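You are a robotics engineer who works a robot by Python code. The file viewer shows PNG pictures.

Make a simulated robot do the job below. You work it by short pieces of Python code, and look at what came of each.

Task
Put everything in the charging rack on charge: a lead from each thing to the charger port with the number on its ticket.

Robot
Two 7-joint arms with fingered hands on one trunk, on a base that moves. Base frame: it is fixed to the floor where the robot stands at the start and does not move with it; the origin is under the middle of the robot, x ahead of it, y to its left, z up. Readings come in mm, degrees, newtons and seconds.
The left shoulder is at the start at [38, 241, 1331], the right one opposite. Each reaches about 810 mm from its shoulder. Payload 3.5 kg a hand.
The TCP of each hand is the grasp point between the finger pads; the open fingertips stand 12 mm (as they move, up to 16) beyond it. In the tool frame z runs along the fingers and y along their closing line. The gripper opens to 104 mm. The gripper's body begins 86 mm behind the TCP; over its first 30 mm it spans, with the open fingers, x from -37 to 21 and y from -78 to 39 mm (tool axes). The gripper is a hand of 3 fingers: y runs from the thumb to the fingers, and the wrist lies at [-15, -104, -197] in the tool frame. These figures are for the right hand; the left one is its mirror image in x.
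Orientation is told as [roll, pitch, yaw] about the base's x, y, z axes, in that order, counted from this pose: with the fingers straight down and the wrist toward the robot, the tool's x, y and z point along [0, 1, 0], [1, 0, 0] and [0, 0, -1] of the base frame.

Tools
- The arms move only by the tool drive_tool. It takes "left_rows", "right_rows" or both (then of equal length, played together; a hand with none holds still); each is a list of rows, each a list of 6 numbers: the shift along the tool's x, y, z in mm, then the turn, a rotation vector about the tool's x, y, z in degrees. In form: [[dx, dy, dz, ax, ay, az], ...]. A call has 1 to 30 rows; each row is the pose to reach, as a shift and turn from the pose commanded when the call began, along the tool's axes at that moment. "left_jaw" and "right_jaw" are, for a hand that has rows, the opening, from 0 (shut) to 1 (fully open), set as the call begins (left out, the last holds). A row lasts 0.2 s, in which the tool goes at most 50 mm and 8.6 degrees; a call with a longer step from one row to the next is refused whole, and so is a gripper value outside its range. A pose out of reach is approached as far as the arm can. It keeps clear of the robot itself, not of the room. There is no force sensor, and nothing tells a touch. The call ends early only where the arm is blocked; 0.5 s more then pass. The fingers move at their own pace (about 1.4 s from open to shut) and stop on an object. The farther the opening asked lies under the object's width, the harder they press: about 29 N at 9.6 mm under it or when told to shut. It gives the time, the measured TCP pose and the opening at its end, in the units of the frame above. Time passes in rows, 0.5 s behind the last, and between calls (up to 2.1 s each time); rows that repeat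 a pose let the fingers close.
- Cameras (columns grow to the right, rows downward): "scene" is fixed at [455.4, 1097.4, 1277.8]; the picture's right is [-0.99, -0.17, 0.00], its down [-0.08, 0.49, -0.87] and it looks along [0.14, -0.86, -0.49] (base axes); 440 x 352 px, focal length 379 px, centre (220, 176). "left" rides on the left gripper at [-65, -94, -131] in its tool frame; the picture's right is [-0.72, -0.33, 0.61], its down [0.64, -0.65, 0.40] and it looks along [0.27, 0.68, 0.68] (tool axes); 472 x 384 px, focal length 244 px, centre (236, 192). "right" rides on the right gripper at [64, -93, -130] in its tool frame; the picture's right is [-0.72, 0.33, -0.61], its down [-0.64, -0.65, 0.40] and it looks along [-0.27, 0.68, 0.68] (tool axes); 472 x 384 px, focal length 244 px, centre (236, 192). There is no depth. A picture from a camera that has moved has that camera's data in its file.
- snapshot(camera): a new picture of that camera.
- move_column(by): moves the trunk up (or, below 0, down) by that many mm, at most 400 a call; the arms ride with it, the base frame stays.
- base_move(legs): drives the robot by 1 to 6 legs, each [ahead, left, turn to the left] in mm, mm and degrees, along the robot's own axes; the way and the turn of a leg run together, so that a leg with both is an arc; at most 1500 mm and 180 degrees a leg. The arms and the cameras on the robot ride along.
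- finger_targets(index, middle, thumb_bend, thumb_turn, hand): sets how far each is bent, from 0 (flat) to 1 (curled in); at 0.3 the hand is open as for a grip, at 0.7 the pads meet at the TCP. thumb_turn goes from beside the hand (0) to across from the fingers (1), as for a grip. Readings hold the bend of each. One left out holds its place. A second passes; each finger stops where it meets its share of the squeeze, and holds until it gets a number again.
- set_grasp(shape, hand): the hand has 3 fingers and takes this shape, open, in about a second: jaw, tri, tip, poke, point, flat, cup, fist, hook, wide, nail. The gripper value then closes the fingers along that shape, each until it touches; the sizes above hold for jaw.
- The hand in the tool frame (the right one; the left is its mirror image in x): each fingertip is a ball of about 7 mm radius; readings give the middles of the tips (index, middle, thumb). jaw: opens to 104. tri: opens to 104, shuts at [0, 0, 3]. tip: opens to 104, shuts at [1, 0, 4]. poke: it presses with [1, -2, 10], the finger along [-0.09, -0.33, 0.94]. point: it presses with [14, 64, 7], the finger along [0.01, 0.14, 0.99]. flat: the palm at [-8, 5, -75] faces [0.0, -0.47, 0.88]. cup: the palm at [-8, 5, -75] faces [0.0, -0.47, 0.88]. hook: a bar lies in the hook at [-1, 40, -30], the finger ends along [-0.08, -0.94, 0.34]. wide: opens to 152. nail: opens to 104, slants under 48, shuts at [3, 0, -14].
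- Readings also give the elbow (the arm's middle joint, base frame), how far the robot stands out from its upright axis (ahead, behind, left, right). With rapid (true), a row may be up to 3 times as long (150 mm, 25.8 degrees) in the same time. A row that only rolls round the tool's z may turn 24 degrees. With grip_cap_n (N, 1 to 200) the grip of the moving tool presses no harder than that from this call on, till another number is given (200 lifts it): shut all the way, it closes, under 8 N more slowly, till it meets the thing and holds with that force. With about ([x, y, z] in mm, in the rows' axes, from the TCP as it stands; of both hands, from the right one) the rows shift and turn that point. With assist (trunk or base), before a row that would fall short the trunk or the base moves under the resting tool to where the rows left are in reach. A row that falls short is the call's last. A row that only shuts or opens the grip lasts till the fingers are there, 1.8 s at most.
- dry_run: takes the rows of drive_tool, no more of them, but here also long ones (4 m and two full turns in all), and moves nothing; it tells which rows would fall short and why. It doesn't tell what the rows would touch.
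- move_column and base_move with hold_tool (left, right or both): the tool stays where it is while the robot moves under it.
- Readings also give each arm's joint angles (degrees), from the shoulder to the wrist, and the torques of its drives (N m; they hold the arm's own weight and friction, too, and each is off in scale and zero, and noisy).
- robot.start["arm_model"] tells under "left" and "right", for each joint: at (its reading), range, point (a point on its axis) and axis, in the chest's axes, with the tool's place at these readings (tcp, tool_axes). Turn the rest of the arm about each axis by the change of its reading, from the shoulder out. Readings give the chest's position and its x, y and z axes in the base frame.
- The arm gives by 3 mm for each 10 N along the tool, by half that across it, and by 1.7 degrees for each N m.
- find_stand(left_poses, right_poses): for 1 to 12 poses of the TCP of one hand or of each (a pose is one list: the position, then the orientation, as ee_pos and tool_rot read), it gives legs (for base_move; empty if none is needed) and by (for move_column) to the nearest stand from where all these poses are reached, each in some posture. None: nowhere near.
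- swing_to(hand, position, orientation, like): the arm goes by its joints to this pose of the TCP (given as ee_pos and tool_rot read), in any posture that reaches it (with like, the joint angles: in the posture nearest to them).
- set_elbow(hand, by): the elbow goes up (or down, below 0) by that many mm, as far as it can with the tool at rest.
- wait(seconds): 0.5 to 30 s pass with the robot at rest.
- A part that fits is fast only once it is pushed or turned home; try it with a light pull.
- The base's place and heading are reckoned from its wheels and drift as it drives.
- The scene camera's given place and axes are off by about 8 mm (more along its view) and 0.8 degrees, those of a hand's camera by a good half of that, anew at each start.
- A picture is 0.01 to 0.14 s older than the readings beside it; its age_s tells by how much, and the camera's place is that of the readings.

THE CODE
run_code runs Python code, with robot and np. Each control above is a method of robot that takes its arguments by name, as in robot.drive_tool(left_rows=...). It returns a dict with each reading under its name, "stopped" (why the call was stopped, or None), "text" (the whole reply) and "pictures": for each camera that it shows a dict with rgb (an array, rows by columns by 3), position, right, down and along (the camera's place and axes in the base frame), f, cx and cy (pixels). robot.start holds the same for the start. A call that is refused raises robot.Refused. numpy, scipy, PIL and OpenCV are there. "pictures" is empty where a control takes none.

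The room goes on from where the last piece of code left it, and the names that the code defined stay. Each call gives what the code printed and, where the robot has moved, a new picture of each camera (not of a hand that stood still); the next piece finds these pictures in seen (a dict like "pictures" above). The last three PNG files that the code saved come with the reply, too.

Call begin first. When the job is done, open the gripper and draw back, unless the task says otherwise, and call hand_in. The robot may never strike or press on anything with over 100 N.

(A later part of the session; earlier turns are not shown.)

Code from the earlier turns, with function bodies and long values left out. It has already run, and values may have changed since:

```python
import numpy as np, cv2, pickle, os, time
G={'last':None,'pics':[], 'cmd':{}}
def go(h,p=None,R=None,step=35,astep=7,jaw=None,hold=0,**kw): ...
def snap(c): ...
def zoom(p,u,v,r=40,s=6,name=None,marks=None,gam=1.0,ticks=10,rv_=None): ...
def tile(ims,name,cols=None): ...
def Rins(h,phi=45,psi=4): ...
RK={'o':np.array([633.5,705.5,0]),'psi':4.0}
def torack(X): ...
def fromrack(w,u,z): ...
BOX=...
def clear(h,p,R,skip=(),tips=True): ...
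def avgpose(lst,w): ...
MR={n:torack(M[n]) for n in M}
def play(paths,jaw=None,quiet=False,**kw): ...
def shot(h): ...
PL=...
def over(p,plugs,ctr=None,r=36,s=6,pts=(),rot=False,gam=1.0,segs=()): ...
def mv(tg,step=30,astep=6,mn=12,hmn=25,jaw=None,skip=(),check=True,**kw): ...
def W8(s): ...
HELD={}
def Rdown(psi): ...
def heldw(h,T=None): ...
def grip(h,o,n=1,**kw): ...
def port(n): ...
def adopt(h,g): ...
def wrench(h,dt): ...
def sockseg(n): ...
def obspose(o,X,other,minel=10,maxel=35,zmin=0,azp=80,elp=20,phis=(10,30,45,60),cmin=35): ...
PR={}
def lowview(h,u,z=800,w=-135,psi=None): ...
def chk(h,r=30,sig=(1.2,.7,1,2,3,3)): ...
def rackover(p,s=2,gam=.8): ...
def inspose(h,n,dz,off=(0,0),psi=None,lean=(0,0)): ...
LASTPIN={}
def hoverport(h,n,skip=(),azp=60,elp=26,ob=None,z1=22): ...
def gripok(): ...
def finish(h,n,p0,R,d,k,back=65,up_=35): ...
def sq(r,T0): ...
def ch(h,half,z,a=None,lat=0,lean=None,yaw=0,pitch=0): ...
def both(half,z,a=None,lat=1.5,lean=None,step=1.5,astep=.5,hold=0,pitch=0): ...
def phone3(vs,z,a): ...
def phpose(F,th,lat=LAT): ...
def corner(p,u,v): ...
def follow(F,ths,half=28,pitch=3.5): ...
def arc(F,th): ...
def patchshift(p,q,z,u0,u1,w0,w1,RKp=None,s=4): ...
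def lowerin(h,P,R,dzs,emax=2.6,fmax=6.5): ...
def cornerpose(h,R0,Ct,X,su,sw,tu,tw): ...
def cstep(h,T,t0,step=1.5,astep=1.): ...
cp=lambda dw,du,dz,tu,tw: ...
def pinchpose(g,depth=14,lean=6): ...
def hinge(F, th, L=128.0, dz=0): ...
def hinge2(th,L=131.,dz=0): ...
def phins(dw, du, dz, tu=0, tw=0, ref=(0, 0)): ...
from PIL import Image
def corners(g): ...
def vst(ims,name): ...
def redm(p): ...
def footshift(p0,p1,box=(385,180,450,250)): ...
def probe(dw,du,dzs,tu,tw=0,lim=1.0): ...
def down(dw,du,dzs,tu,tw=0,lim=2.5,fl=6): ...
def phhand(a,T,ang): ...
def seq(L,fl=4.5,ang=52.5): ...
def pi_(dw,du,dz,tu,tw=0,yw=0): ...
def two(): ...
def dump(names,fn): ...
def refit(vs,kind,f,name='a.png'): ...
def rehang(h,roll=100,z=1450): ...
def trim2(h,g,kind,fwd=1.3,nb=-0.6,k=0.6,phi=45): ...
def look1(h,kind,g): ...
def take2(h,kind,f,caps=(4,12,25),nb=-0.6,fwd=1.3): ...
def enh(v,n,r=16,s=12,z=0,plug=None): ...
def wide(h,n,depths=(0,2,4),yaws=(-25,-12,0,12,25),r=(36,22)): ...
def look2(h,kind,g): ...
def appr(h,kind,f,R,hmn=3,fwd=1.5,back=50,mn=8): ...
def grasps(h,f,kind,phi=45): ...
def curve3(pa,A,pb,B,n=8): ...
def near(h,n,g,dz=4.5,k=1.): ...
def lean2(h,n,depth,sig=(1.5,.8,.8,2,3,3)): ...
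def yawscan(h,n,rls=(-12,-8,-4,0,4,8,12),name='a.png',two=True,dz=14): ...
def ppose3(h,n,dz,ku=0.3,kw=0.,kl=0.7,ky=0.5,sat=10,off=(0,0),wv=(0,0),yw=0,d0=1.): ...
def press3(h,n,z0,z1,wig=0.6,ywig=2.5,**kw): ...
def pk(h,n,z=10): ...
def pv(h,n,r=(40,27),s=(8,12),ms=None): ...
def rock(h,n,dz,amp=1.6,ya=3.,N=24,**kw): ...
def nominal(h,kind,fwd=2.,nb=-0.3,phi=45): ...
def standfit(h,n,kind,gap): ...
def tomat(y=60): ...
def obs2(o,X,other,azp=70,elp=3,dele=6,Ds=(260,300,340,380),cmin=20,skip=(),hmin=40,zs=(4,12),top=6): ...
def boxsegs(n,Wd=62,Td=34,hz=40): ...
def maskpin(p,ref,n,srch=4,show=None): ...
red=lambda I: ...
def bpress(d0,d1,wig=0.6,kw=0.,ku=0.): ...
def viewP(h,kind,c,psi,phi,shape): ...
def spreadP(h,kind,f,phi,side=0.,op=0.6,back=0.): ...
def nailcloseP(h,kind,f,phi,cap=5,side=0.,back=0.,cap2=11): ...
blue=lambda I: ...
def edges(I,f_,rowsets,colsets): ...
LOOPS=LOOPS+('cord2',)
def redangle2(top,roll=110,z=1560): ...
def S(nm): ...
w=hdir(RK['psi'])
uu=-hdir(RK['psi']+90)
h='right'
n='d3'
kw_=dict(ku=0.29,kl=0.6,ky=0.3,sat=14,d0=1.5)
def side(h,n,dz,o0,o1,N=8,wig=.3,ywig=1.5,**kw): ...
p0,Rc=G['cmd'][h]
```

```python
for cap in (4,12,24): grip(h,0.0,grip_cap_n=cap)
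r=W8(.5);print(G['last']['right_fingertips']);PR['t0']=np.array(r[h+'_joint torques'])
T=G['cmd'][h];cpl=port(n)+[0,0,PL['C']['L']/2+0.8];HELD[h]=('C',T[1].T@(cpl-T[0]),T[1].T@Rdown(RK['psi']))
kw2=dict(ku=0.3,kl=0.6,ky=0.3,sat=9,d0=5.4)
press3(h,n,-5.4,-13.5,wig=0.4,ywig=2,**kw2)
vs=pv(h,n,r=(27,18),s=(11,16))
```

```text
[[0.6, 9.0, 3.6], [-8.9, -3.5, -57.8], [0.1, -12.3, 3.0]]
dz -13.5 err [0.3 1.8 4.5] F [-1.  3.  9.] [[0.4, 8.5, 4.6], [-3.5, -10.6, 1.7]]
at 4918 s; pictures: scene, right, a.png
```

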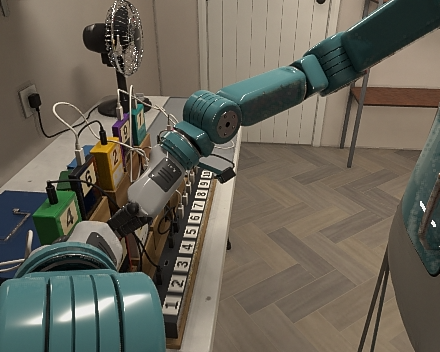

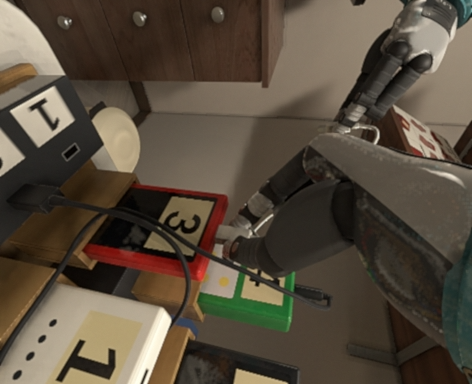

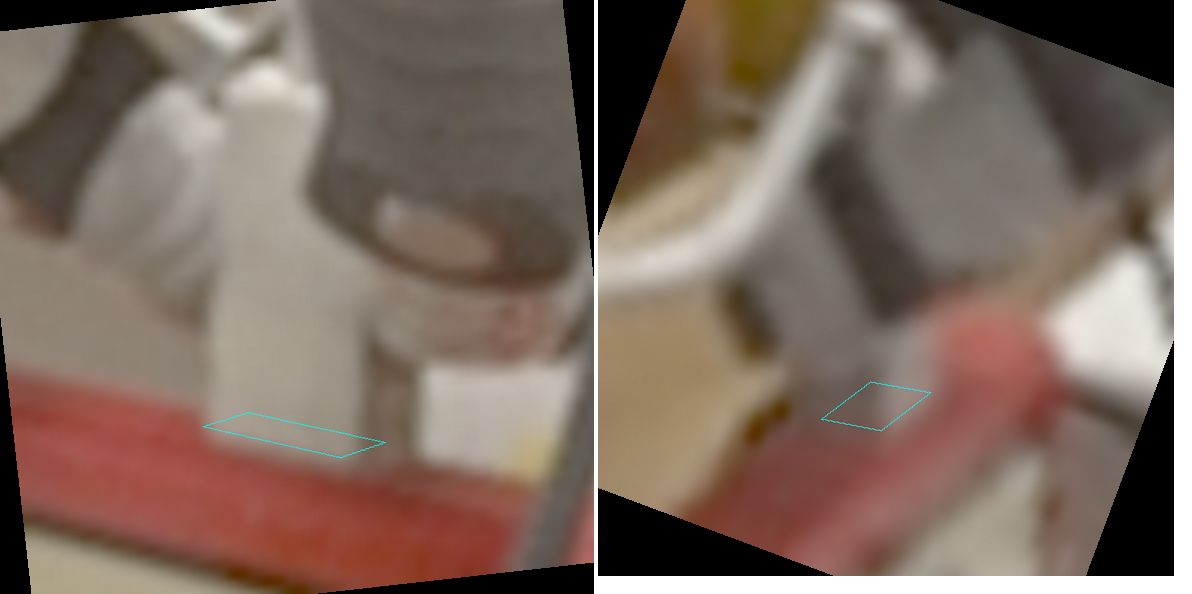

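```python
press3(h,n,-13.5,-16,wig=0.3,ywig=1.5,**kw2)
vs=pv(h,n,r=(27,18),s=(11,16));Image.open('a.png').save('b.png')
p0,Rc=G['cmd'][h];Is=finish(h,n,p0-1.5*uu,Rc,-7,'C',back=55,up_=45);tile(Is,'a.png');gripok()
v=shot('left');rackover(v,2,.7).save('c.png')
```

```text
dz -16 err [-0.3  2.7  6.1] F [-1.  3. 11.] [[0.4, 8.5, 4.6], [-3.5, -10.6, 1.7]]
unloaded [-0.6  1.   1.5]
d3 seat offset (w,u,z) [-0.5  0.6  2.1] 2.64
left [-0.7, 11.5, 4.9] [1.3, -13.6, 2.7]
at 4927 s; pictures: scene, right, b.png, a.png, c.png
```

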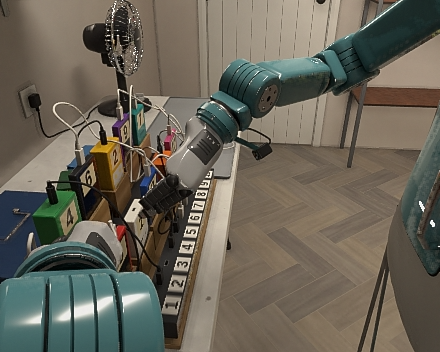

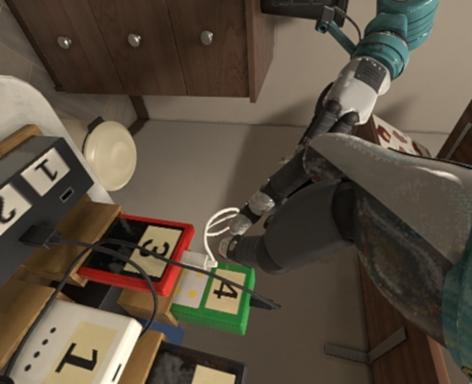

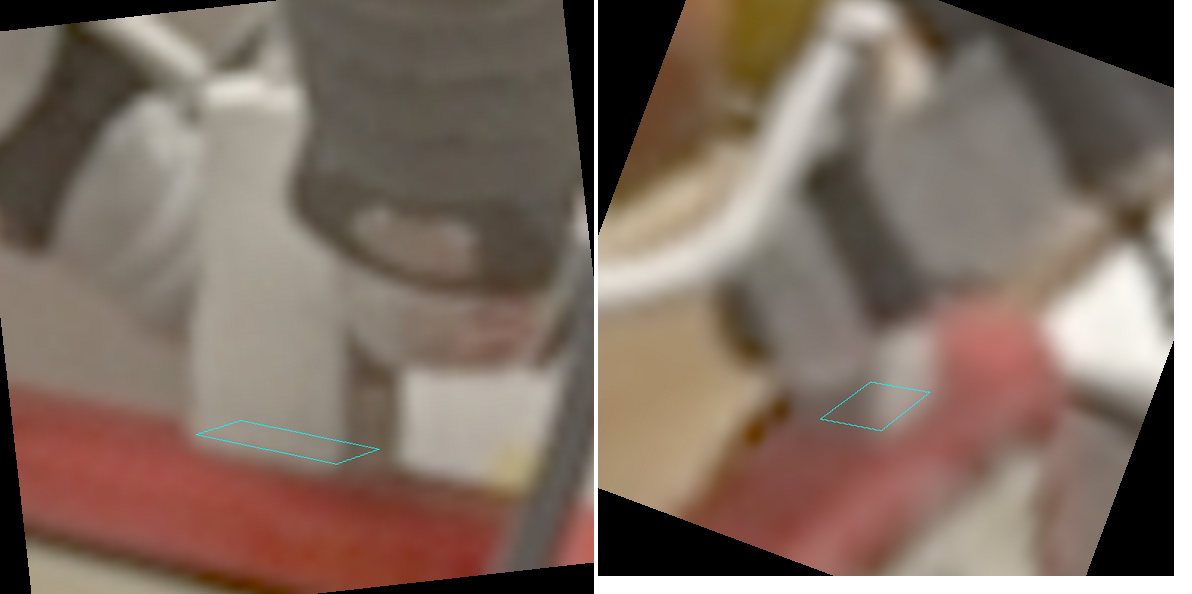

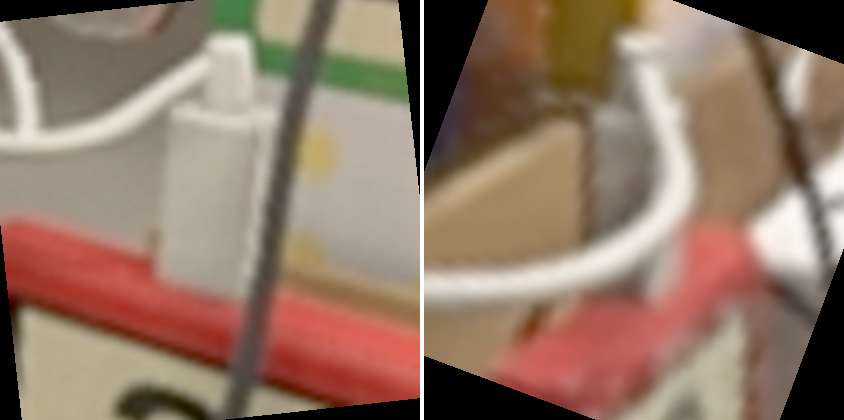

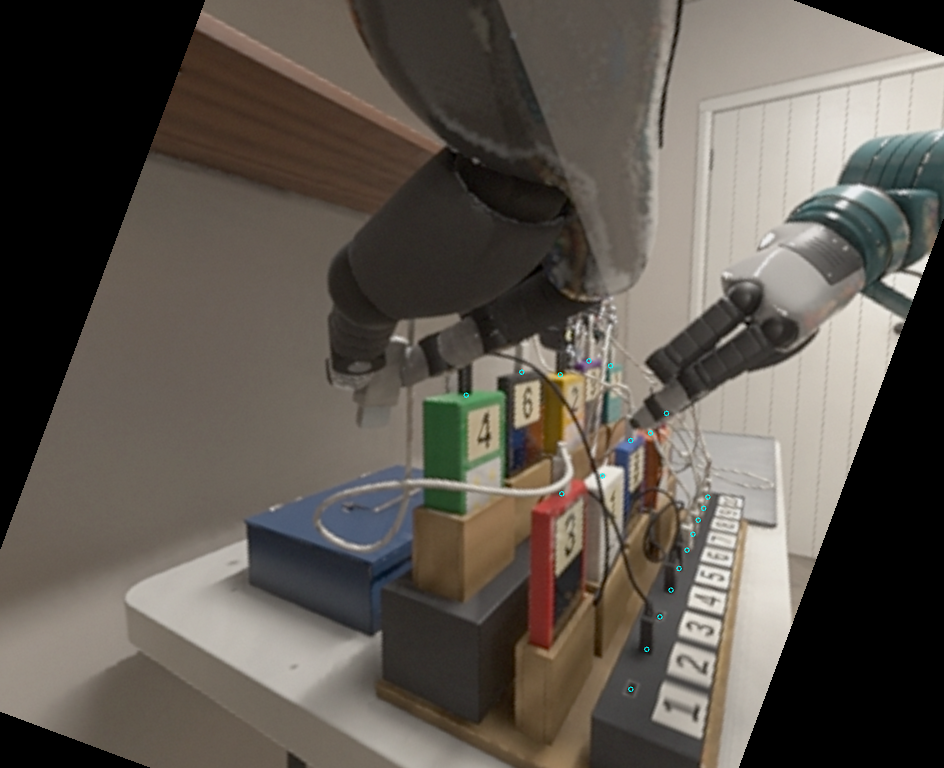

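```python
h='left';o='right';n='p3';LASTPIN.clear();I=chk('left');print(list(BOX.keys()))
ps=inspose(h,n,4);print('clear',clear(h,*ps,LOOPS),clear(h,*inspose(h,n,-12),LOOPS))
ob=obspose(o,port(n),ps,minel=18,maxel=42,azp=60,elp=26,cmin=22)
print(torack(ob[0]))
```

```text
left A [-1.3  0.8  4.8] [-0.69 -0.09  0.72] 1.83 [[-0.7, 11.5, 4.9], [1.3, -13.6, 2.7]]
['table', 'charger', 'front', 'back', 'step', 'fan', 'wall', 'p8', 'p10', 'd10plug', 'd8plug', 'd5plug', 'd9plug', 'p9', 'd7plug', 'loop10', 'loop8', 'arch8', 'loop5', 'p5', 'p7', 'd6plug', 'p6', 'loop6', 'cord6', 'p4', 'd4plug', 'cord4', 'd2plug', 'p2', 'cord2']
clear (15.3, 'p2', 13) (1.6, 'charger', 11)
obs [618.12 542.25 925.37] el,az,D,clr,hh,los,phi,dps [25, 66, 320, 24, 73, 11, 30, 15]
[ -0.7  225.19 925.32]
at 4927 s; pictures: none, as the robot has not moved
```

```python
mv({o:[(fromrack(-70,110,1010),None),(ob[0]-60*w+[0,0,30],ob[1])]},step=14,mn=8)
mv({h:[(fromrack(-30,-110,1020),Rins(h,45,RK['psi'])),(fromrack(-80,-10,980),ps[1]),(ps[0]-70*w+[0,0,70],ps[1])]},step=12,mn=8,skip=LOOPS)
W8(1);vs=[shot('left'),shot('right')];gripok()
rackover(vs[0],2,.7).save('a.png');rackover(vs[1],2,.7).save('b.png')
```

```text
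left [-0.7, 11.5, 4.9] [1.3, -13.6, 2.7]
at 4940 s; pictures: scene, right, left, a.png, b.png
```

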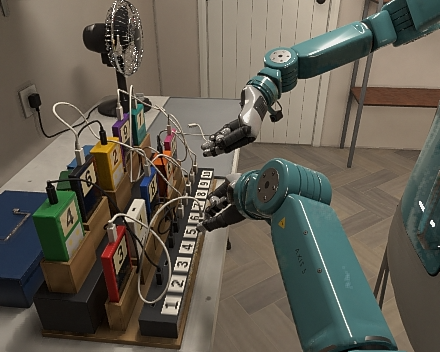

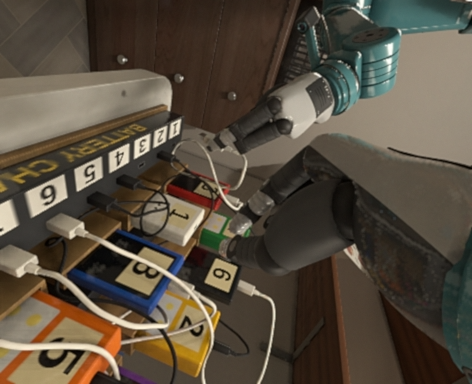

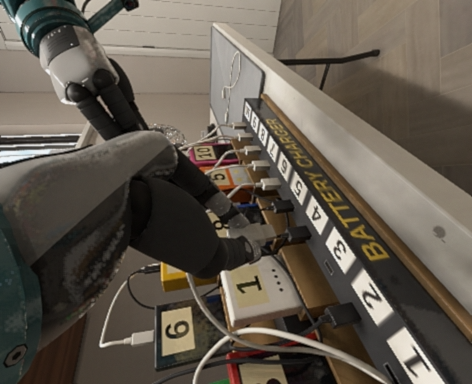

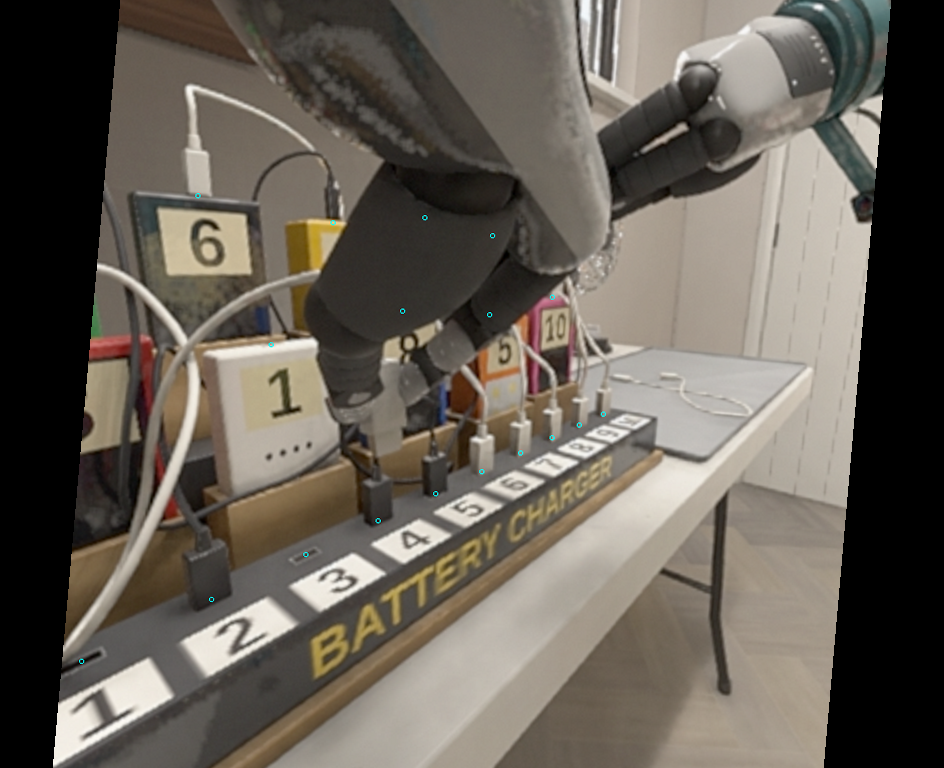

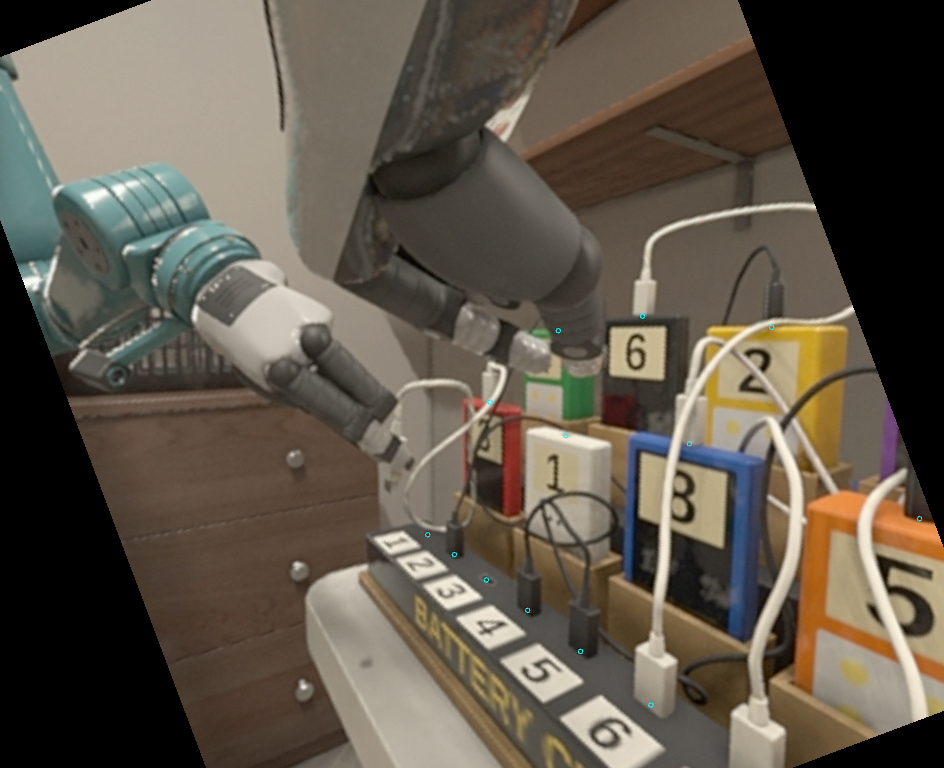

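```python
g=hoverport(h,n,skip=LOOPS,ob=ob);adopt(h,g);go(h,*inspose(h,n,5),step=2);W8(.5)
g=yawscan(h,n);v=shot('right');rackover(v,2,.7).save('b.png')
```

```text
no pin in left
no pin in right
p3 tip(w,u,z) [-0.54 -1.02 10.99] pred [0.6 0.4 9.9] lean(w,u) -2.7 -1.3 yaw 0.3 sc 1.86 pins [[0.0], [0.0]]
{'fwd': 0.4, 'y': 0.0, 'n': 0.1, 'phi': 43.5, 'skew': -6.4, 'roll': 2.3}
no pin in left
no pin in right
-12 [-0.5 -0.2  4.9] lean 1.3 -1.6 yaw 12.0 1.89
-8 [-0.9 -1.1  4.9] lean -2.1 -0.3 yaw 7.9 2.0
-4 [-0.9 -1.2  4.8] lean -1.3 -1.0 yaw 4.0 2.04
0 [-1.1 -1.   4.8] lean -2.7 -0.1 yaw 0.0 2.08
4 [-1.  -0.9  4.7] lean -2.7 -0.4 yaw -3.9 2.04
8 [-1.3 -0.9  4.8] lean -3.9 0.0 yaw -7.9 1.98
12 [-2.5 -1.8  5.2] lean -5.1 -0.3 yaw -11.9 1.88
=> tip [-1.  -1.   4.8] yaw 0.2 [[-0.7, 11.5, 4.9], [1.3, -13.6, 2.7]] [[0.0], [0.0]]
at 4945 s; pictures: scene, right, left, a.png, b.png
```

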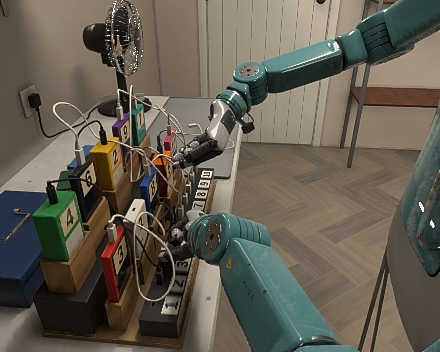

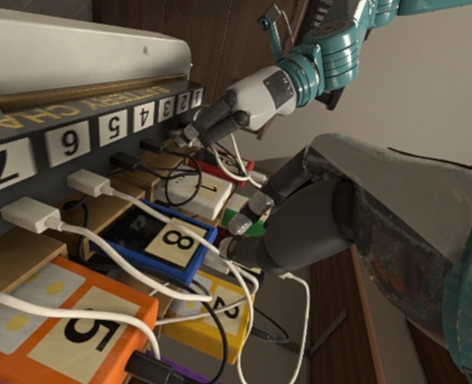

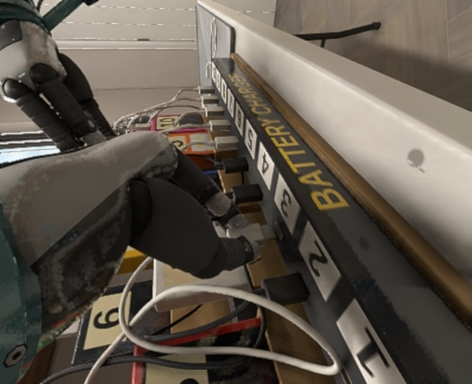

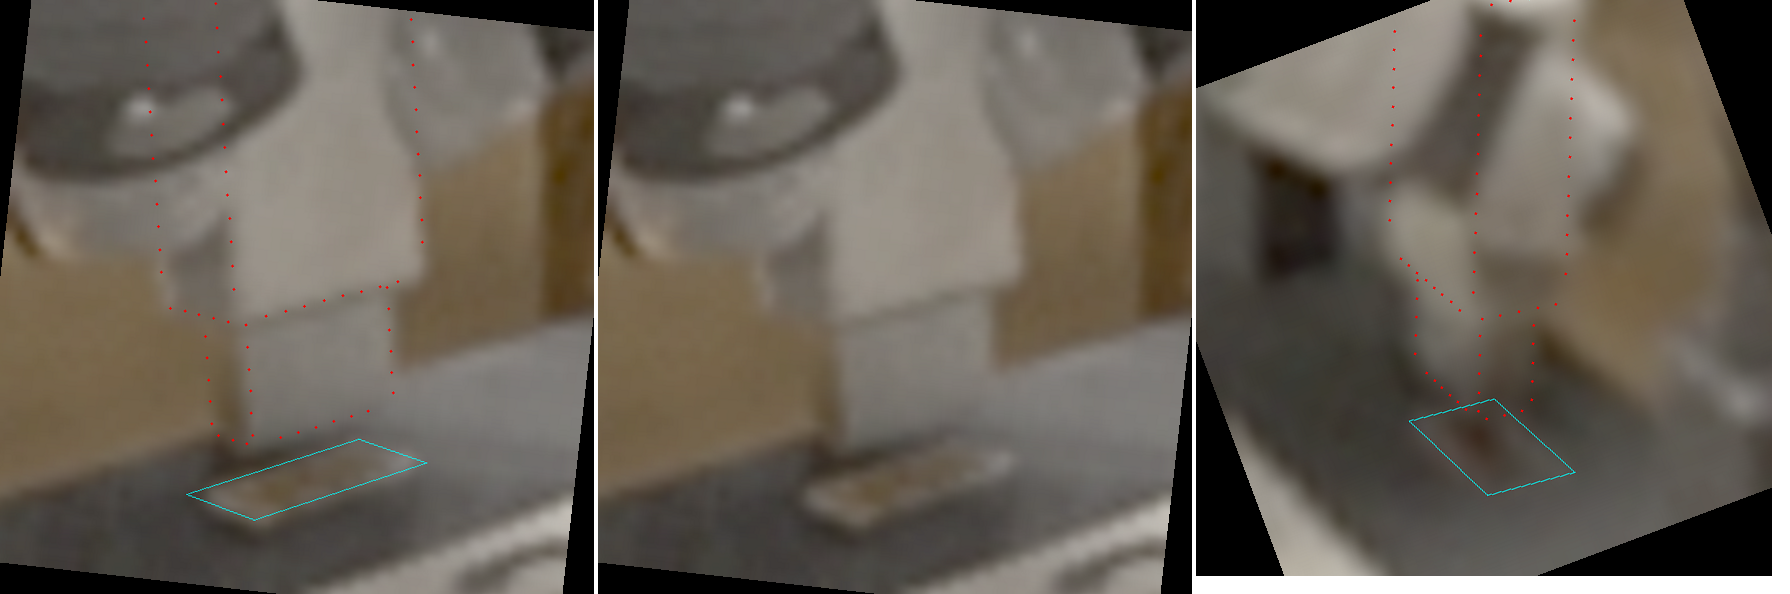

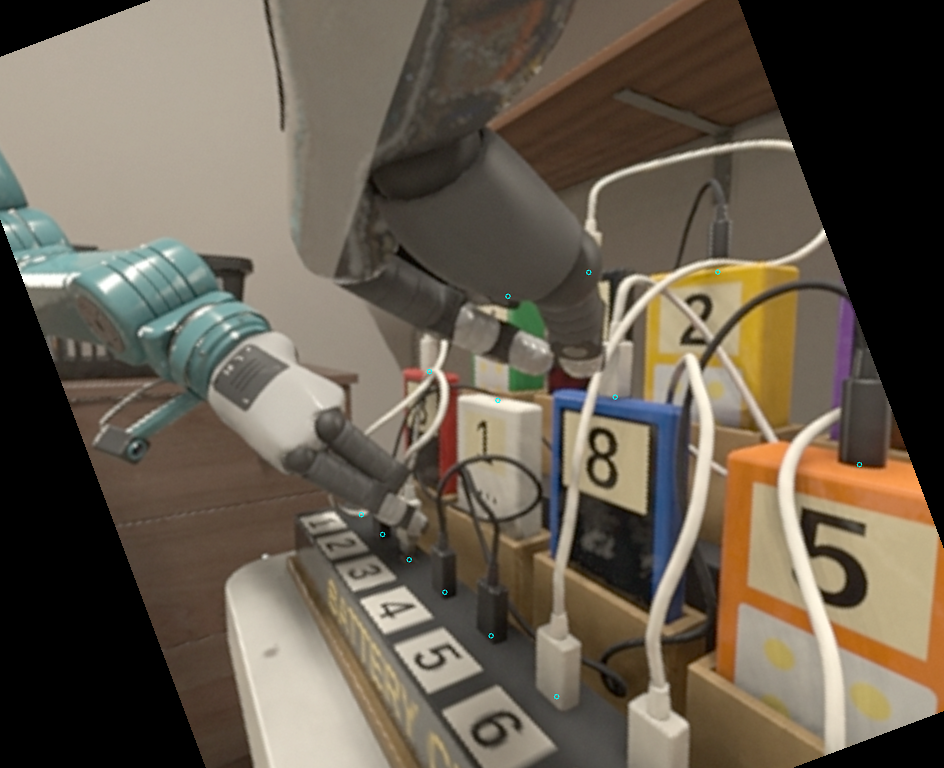

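```python
Lc=PL['A']['L']/2+PL['A']['tl'];k,c,R=heldw(h,G['cmd'][h]);Rn=avgpose([(c,R),(g[0],g[1])],[.3,.7])[1]
tip=fromrack(MR[n][0]-0.35,MR[n][1]-0.4,MR[n][2]+4.8);adopt(h,(tip-Lc*Rn[:,0],Rn))
press3(h,n,1.5,-4,ywig=2.5,wig=0.7,ku=.1,kl=.3,ky=.1,sat=9,d0=2.)
vs=pv(h,n,r=(30,20),s=(10,15))
```

```text
dz -4 err [-0.7  0.5  1.4] F [ 2. -1.  2.] [[-0.7, 11.5, 4.9], [1.3, -13.6, 2.7]]
at 4950 s; pictures: scene, left, a.png
```

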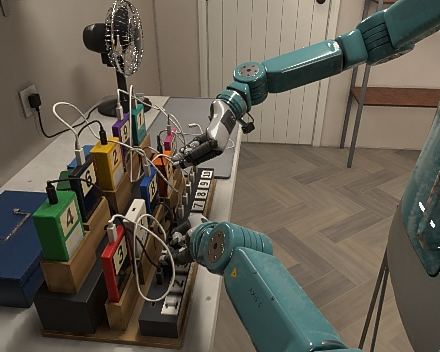

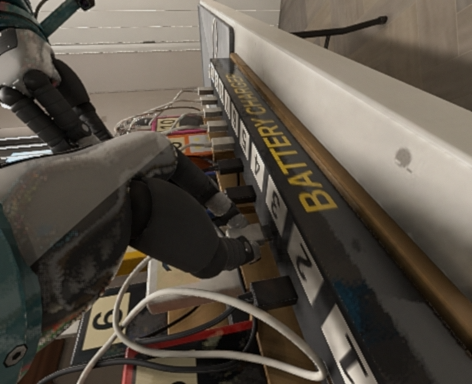

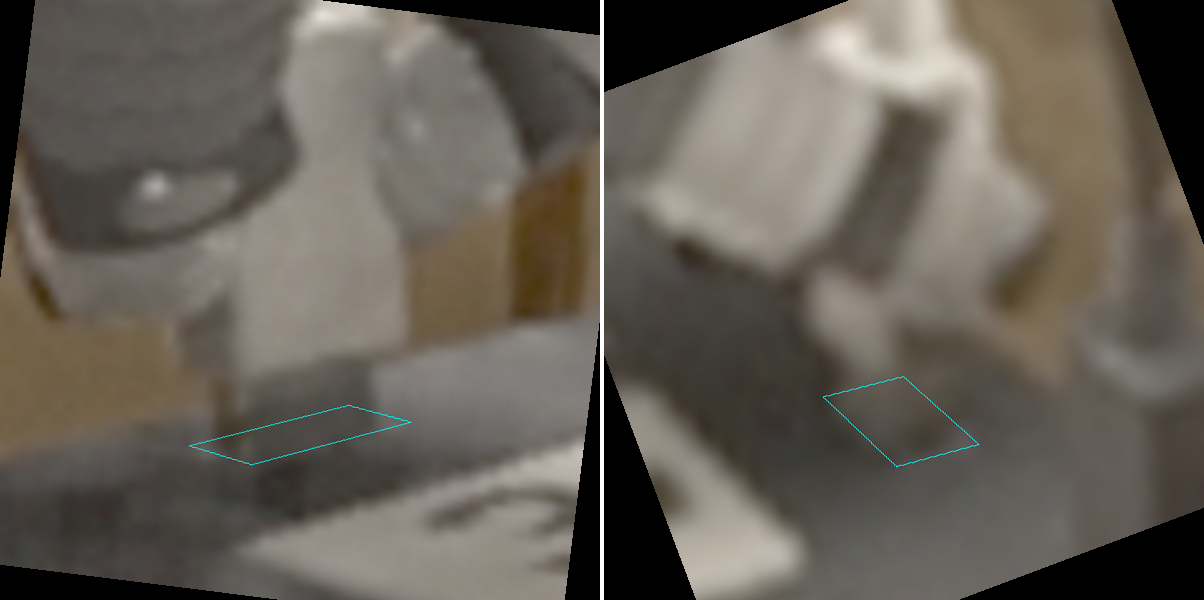

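```python
print(PL['A']);kw_=dict(ku=0.25,kl=0.55,ky=0.3,sat=10,d0=2.)
rock(h,n,-6.5,amp=1.2,ya=2.5,N=16,**kw_);press3(h,n,-6.5,-11,**kw_)
vs=pv(h,n,r=(30,20),s=(10,15))
```

```text
{'W': 16, 'L': 24.7, 'T': 7.8, 'tw': 12, 'tt': 4.5, 'tl': 9.0}
rock -6.5 err [-0.9  0.1  2.6] F [-2.  3.  7.] [[-0.7, 11.5, 4.9], [1.1, -12.5, 3.6]]
dz -11 err [-0.1 -0.3  3.4] F [ 3. -1.  6.] [[-0.7, 11.5, 4.9], [1.1, -12.5, 3.6]]
at 4956 s; pictures: scene, left, a.png
```

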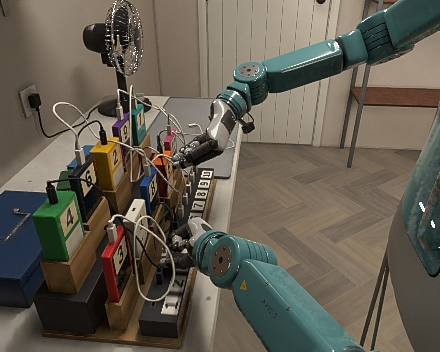

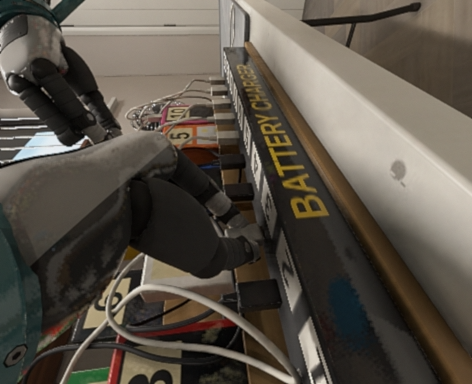

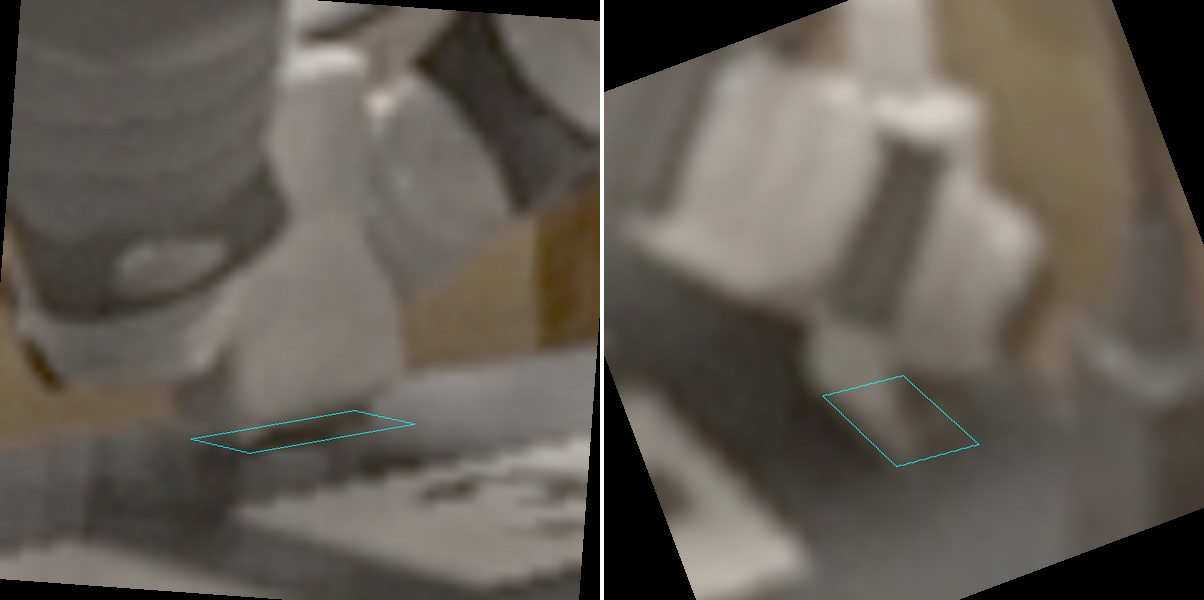

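```python
kw_=dict(ku=0.16,kl=0.35,ky=0.2,sat=11,d0=2.)
press3(h,n,-11,-16,**kw_)
vs=pv(h,n,r=(30,20),s=(10,15))
```

```text
dz -16 err [-0.5 -0.4  5.7] F [-1.  2. 11.] [[-0.7, 11.5, 4.9], [1.9, -11.8, 3.4]]
at 4960 s; pictures: scene, left, a.png
```

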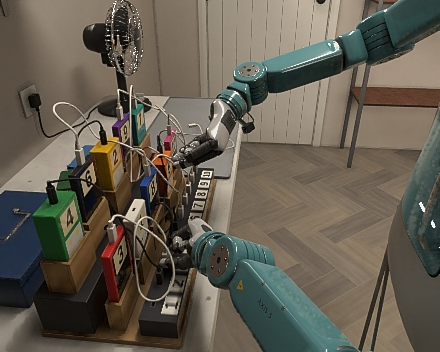

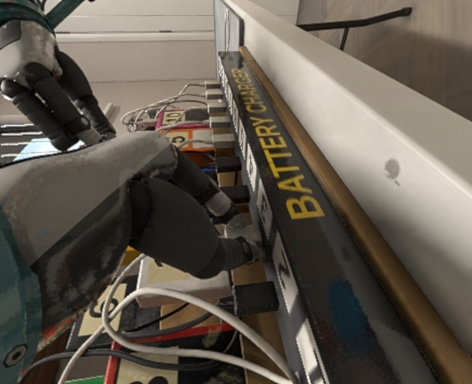

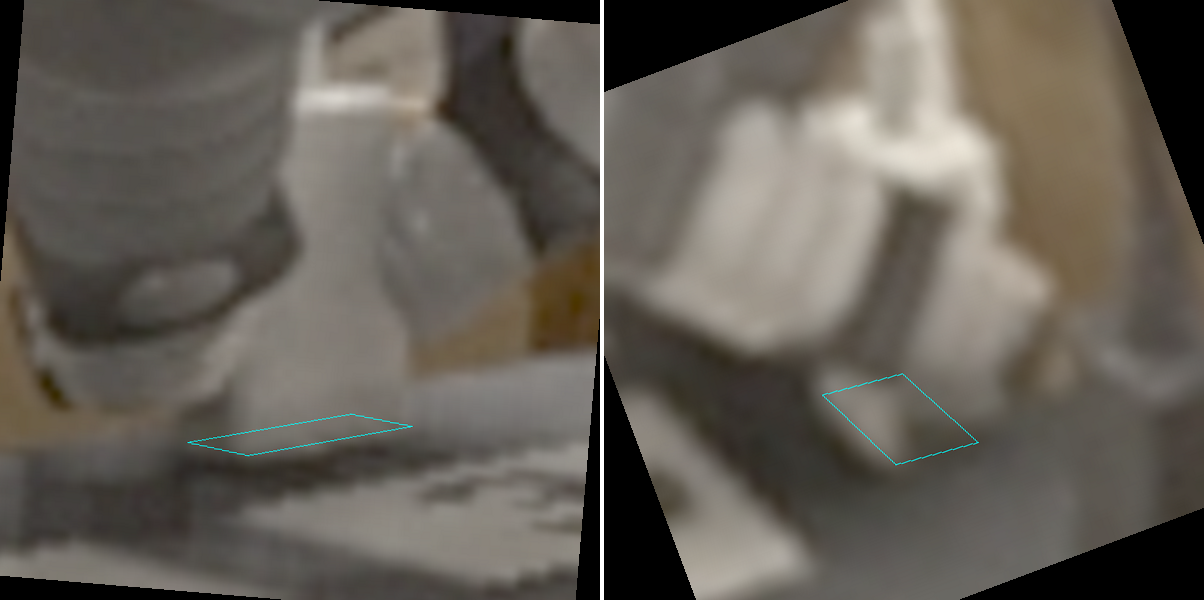

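```python
press3(h,n,-16,-18,wig=.3,ywig=1.5,**kw_)
p0,Rc=G['cmd'][h];Is=finish(h,n,p0,Rc,-7,'A',back=60,up_=35);tile(Is,'a.png')
vs=[shot('left'),shot('right')]
rackover(vs[0],2,.7).save('b.png');rackover(vs[1],2,.7).save('c.png')
open('/workdir/notes.txt','a').write('\nt~4970: lead 3 done (d3,p3). C insertion: press to -16.5 (ku .29, kl .6), then side() +3mm to thumb side unjams; regrip+press.\n')
```

```text
dz -18 err [-0.7 -0.3  7.3] F [-2.  2. 15.] [[-0.7, 11.5, 4.9], [1.9, -11.8, 3.4]]
unloaded [-0.2 -0.5  2.5]
p3 seat offset (w,u,z) [-0.3  0.2  0.8] 3.25
at 4968 s; pictures: scene, left, a.png, b.png, c.png
```

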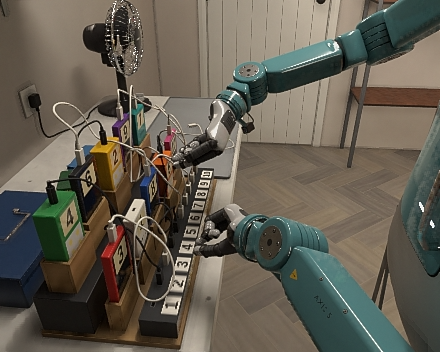

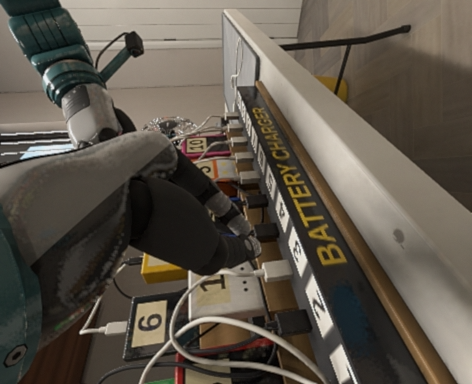

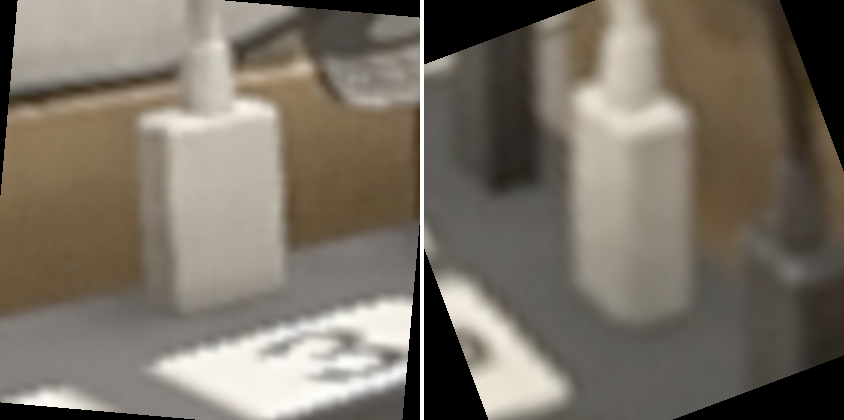

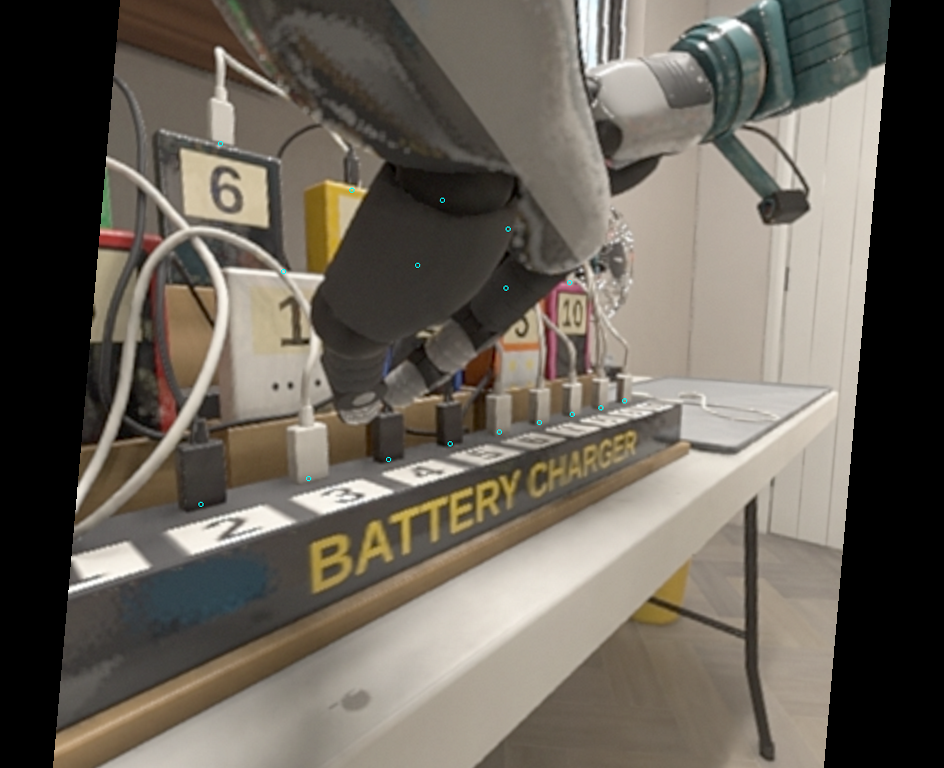

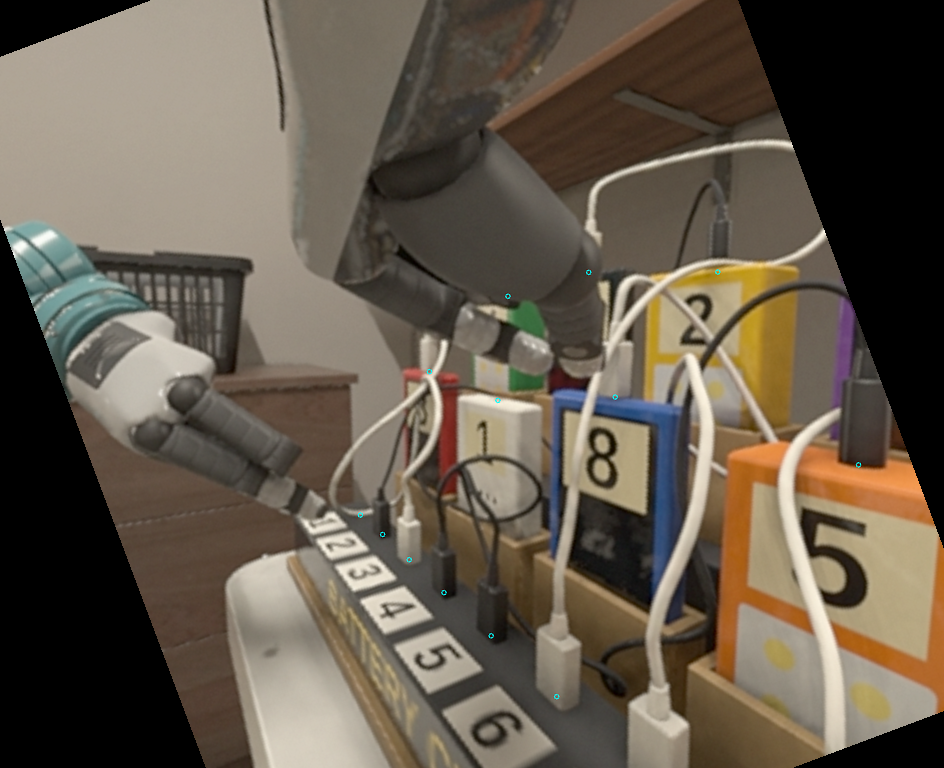

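```python
p_,R_=lowview('left',-75,z=900,w=-215)
mv({'left':[(G['cmd']['left'][0]-40*w+[0,0,30],None),(p_,R_)],'right':[(G['cmd']['right'][0]-70*w+[0,0,20],None)]},step=14,mn=10)
W8(.5);vl=shot('left');vr=shot('right');vsc=snap('scene')
rackover(vl,3,.7).save('a.png');zoom(vsc,135,265,60,7).save('b.png')
tile([over(vl,[],port('d3')+[0,0,10],r=24,s=12,rot=True,gam=.6,segs=sockseg('d3'))],'c.png')
```

```text
at 4973 s; pictures: scene, right, left, a.png, b.png, c.png
```

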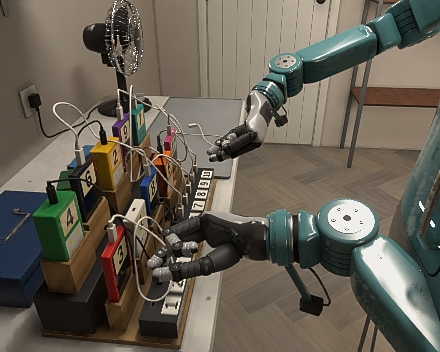

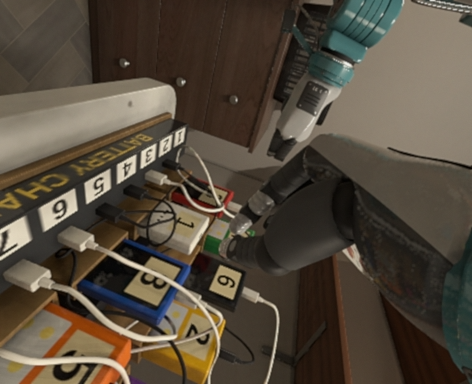

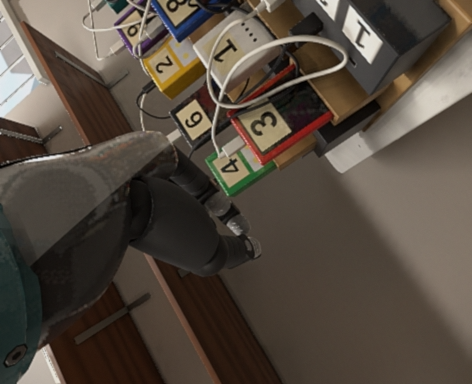

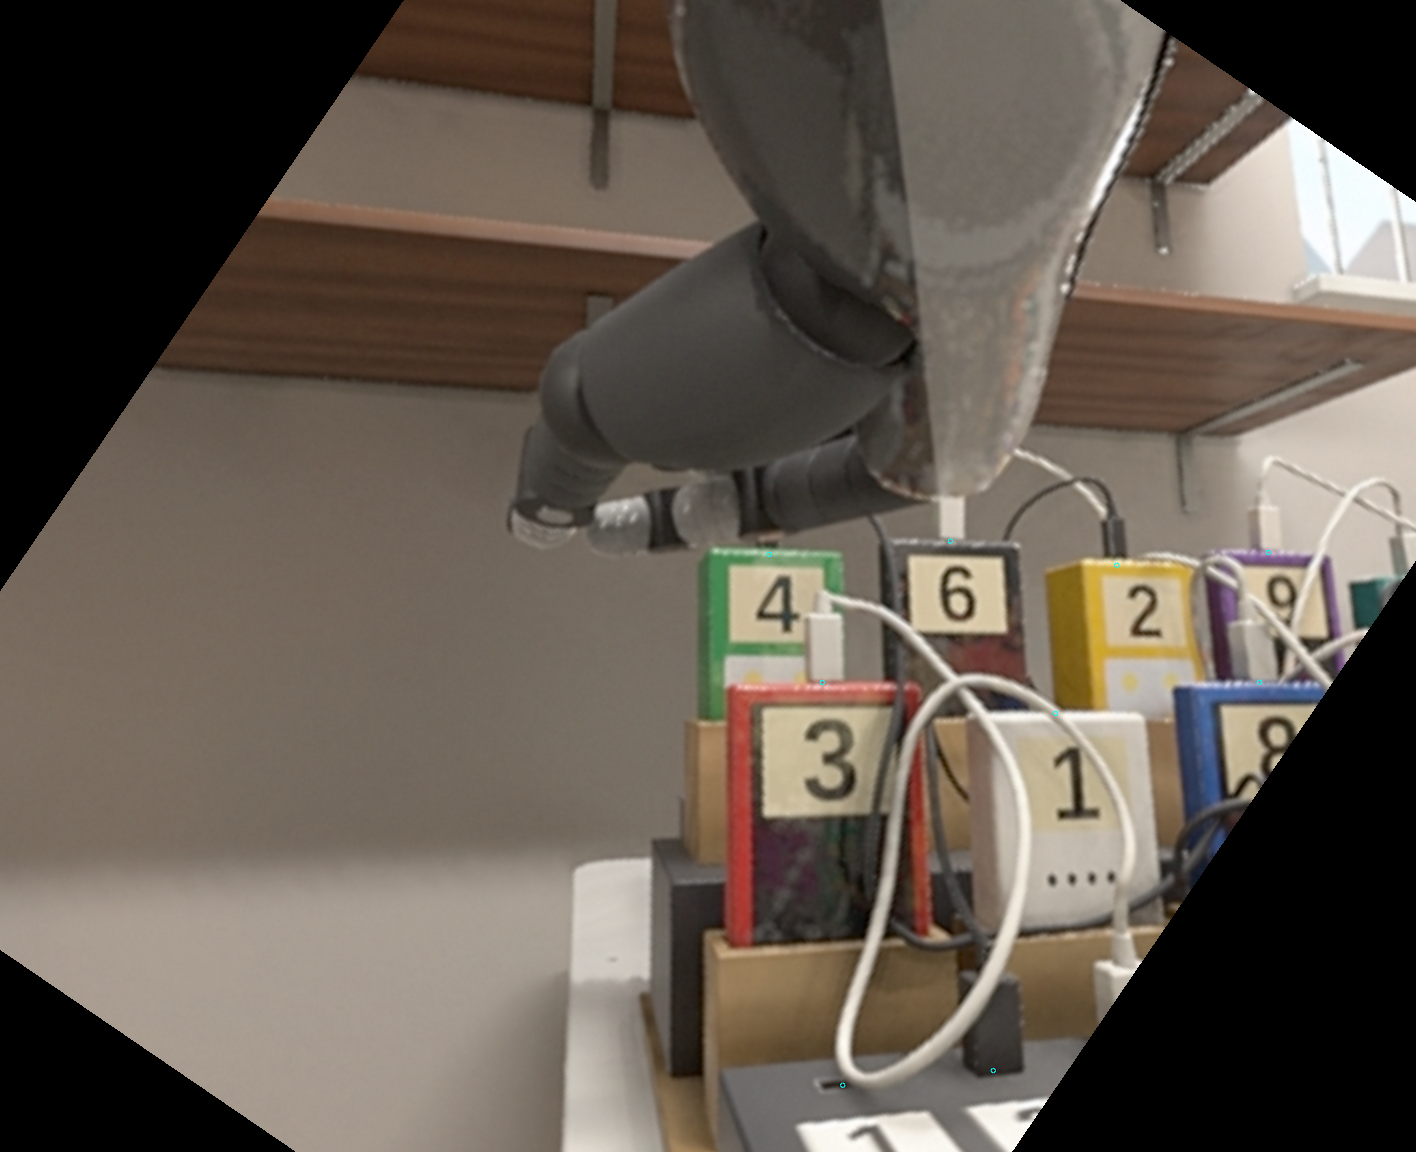

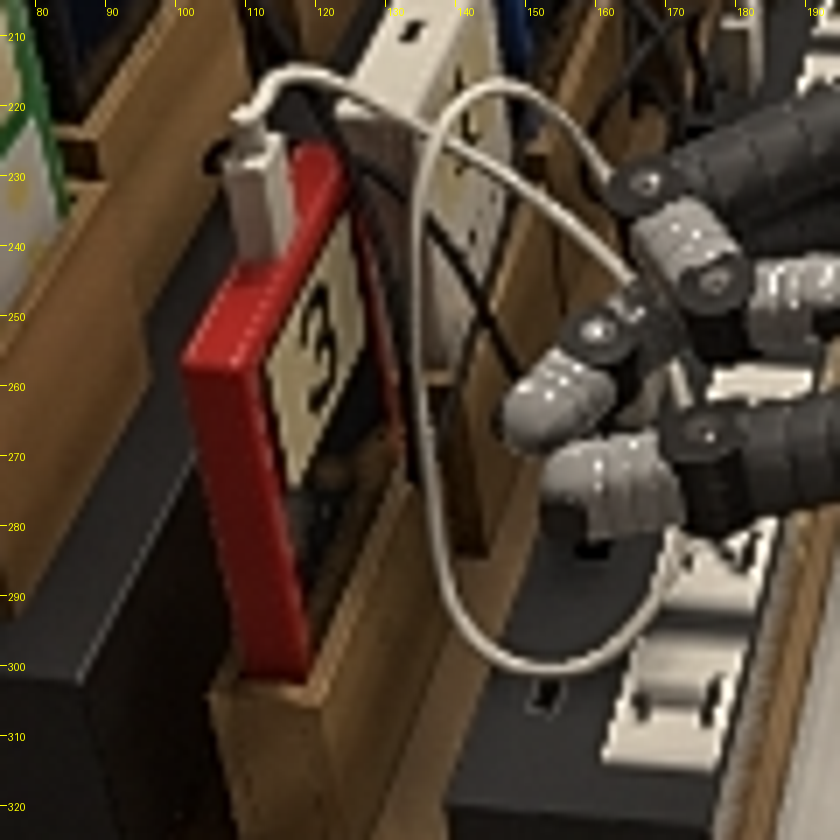

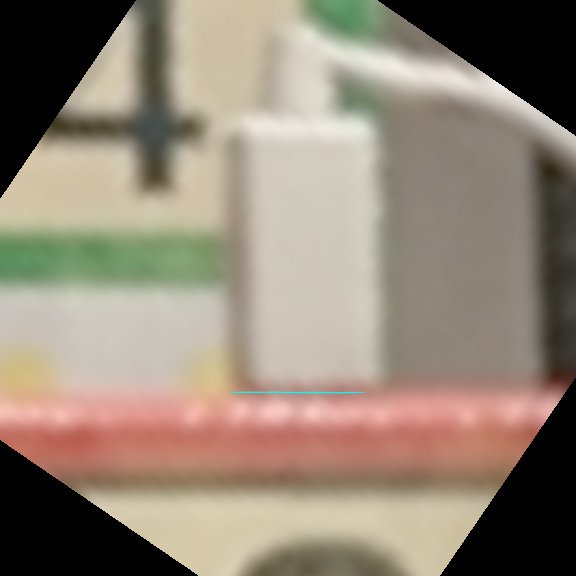

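```python
print(S('curve3'));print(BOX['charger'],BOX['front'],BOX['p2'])
zoom(vl,290,65,75,6,ticks=10).save('a.png');zoom(vr,200,175,45,10,ticks=5).save('b.png')
```

```text
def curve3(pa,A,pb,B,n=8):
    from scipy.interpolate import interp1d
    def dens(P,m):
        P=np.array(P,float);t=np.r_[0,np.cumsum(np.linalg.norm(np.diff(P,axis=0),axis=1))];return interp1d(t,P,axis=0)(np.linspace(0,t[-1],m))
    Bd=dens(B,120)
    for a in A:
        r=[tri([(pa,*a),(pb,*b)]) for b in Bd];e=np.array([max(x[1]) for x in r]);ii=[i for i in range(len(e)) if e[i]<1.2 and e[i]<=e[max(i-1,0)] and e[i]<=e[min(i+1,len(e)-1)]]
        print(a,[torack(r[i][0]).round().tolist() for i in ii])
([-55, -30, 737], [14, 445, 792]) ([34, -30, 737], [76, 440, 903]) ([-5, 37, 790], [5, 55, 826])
at 4973 s; pictures: a.png, b.png
```

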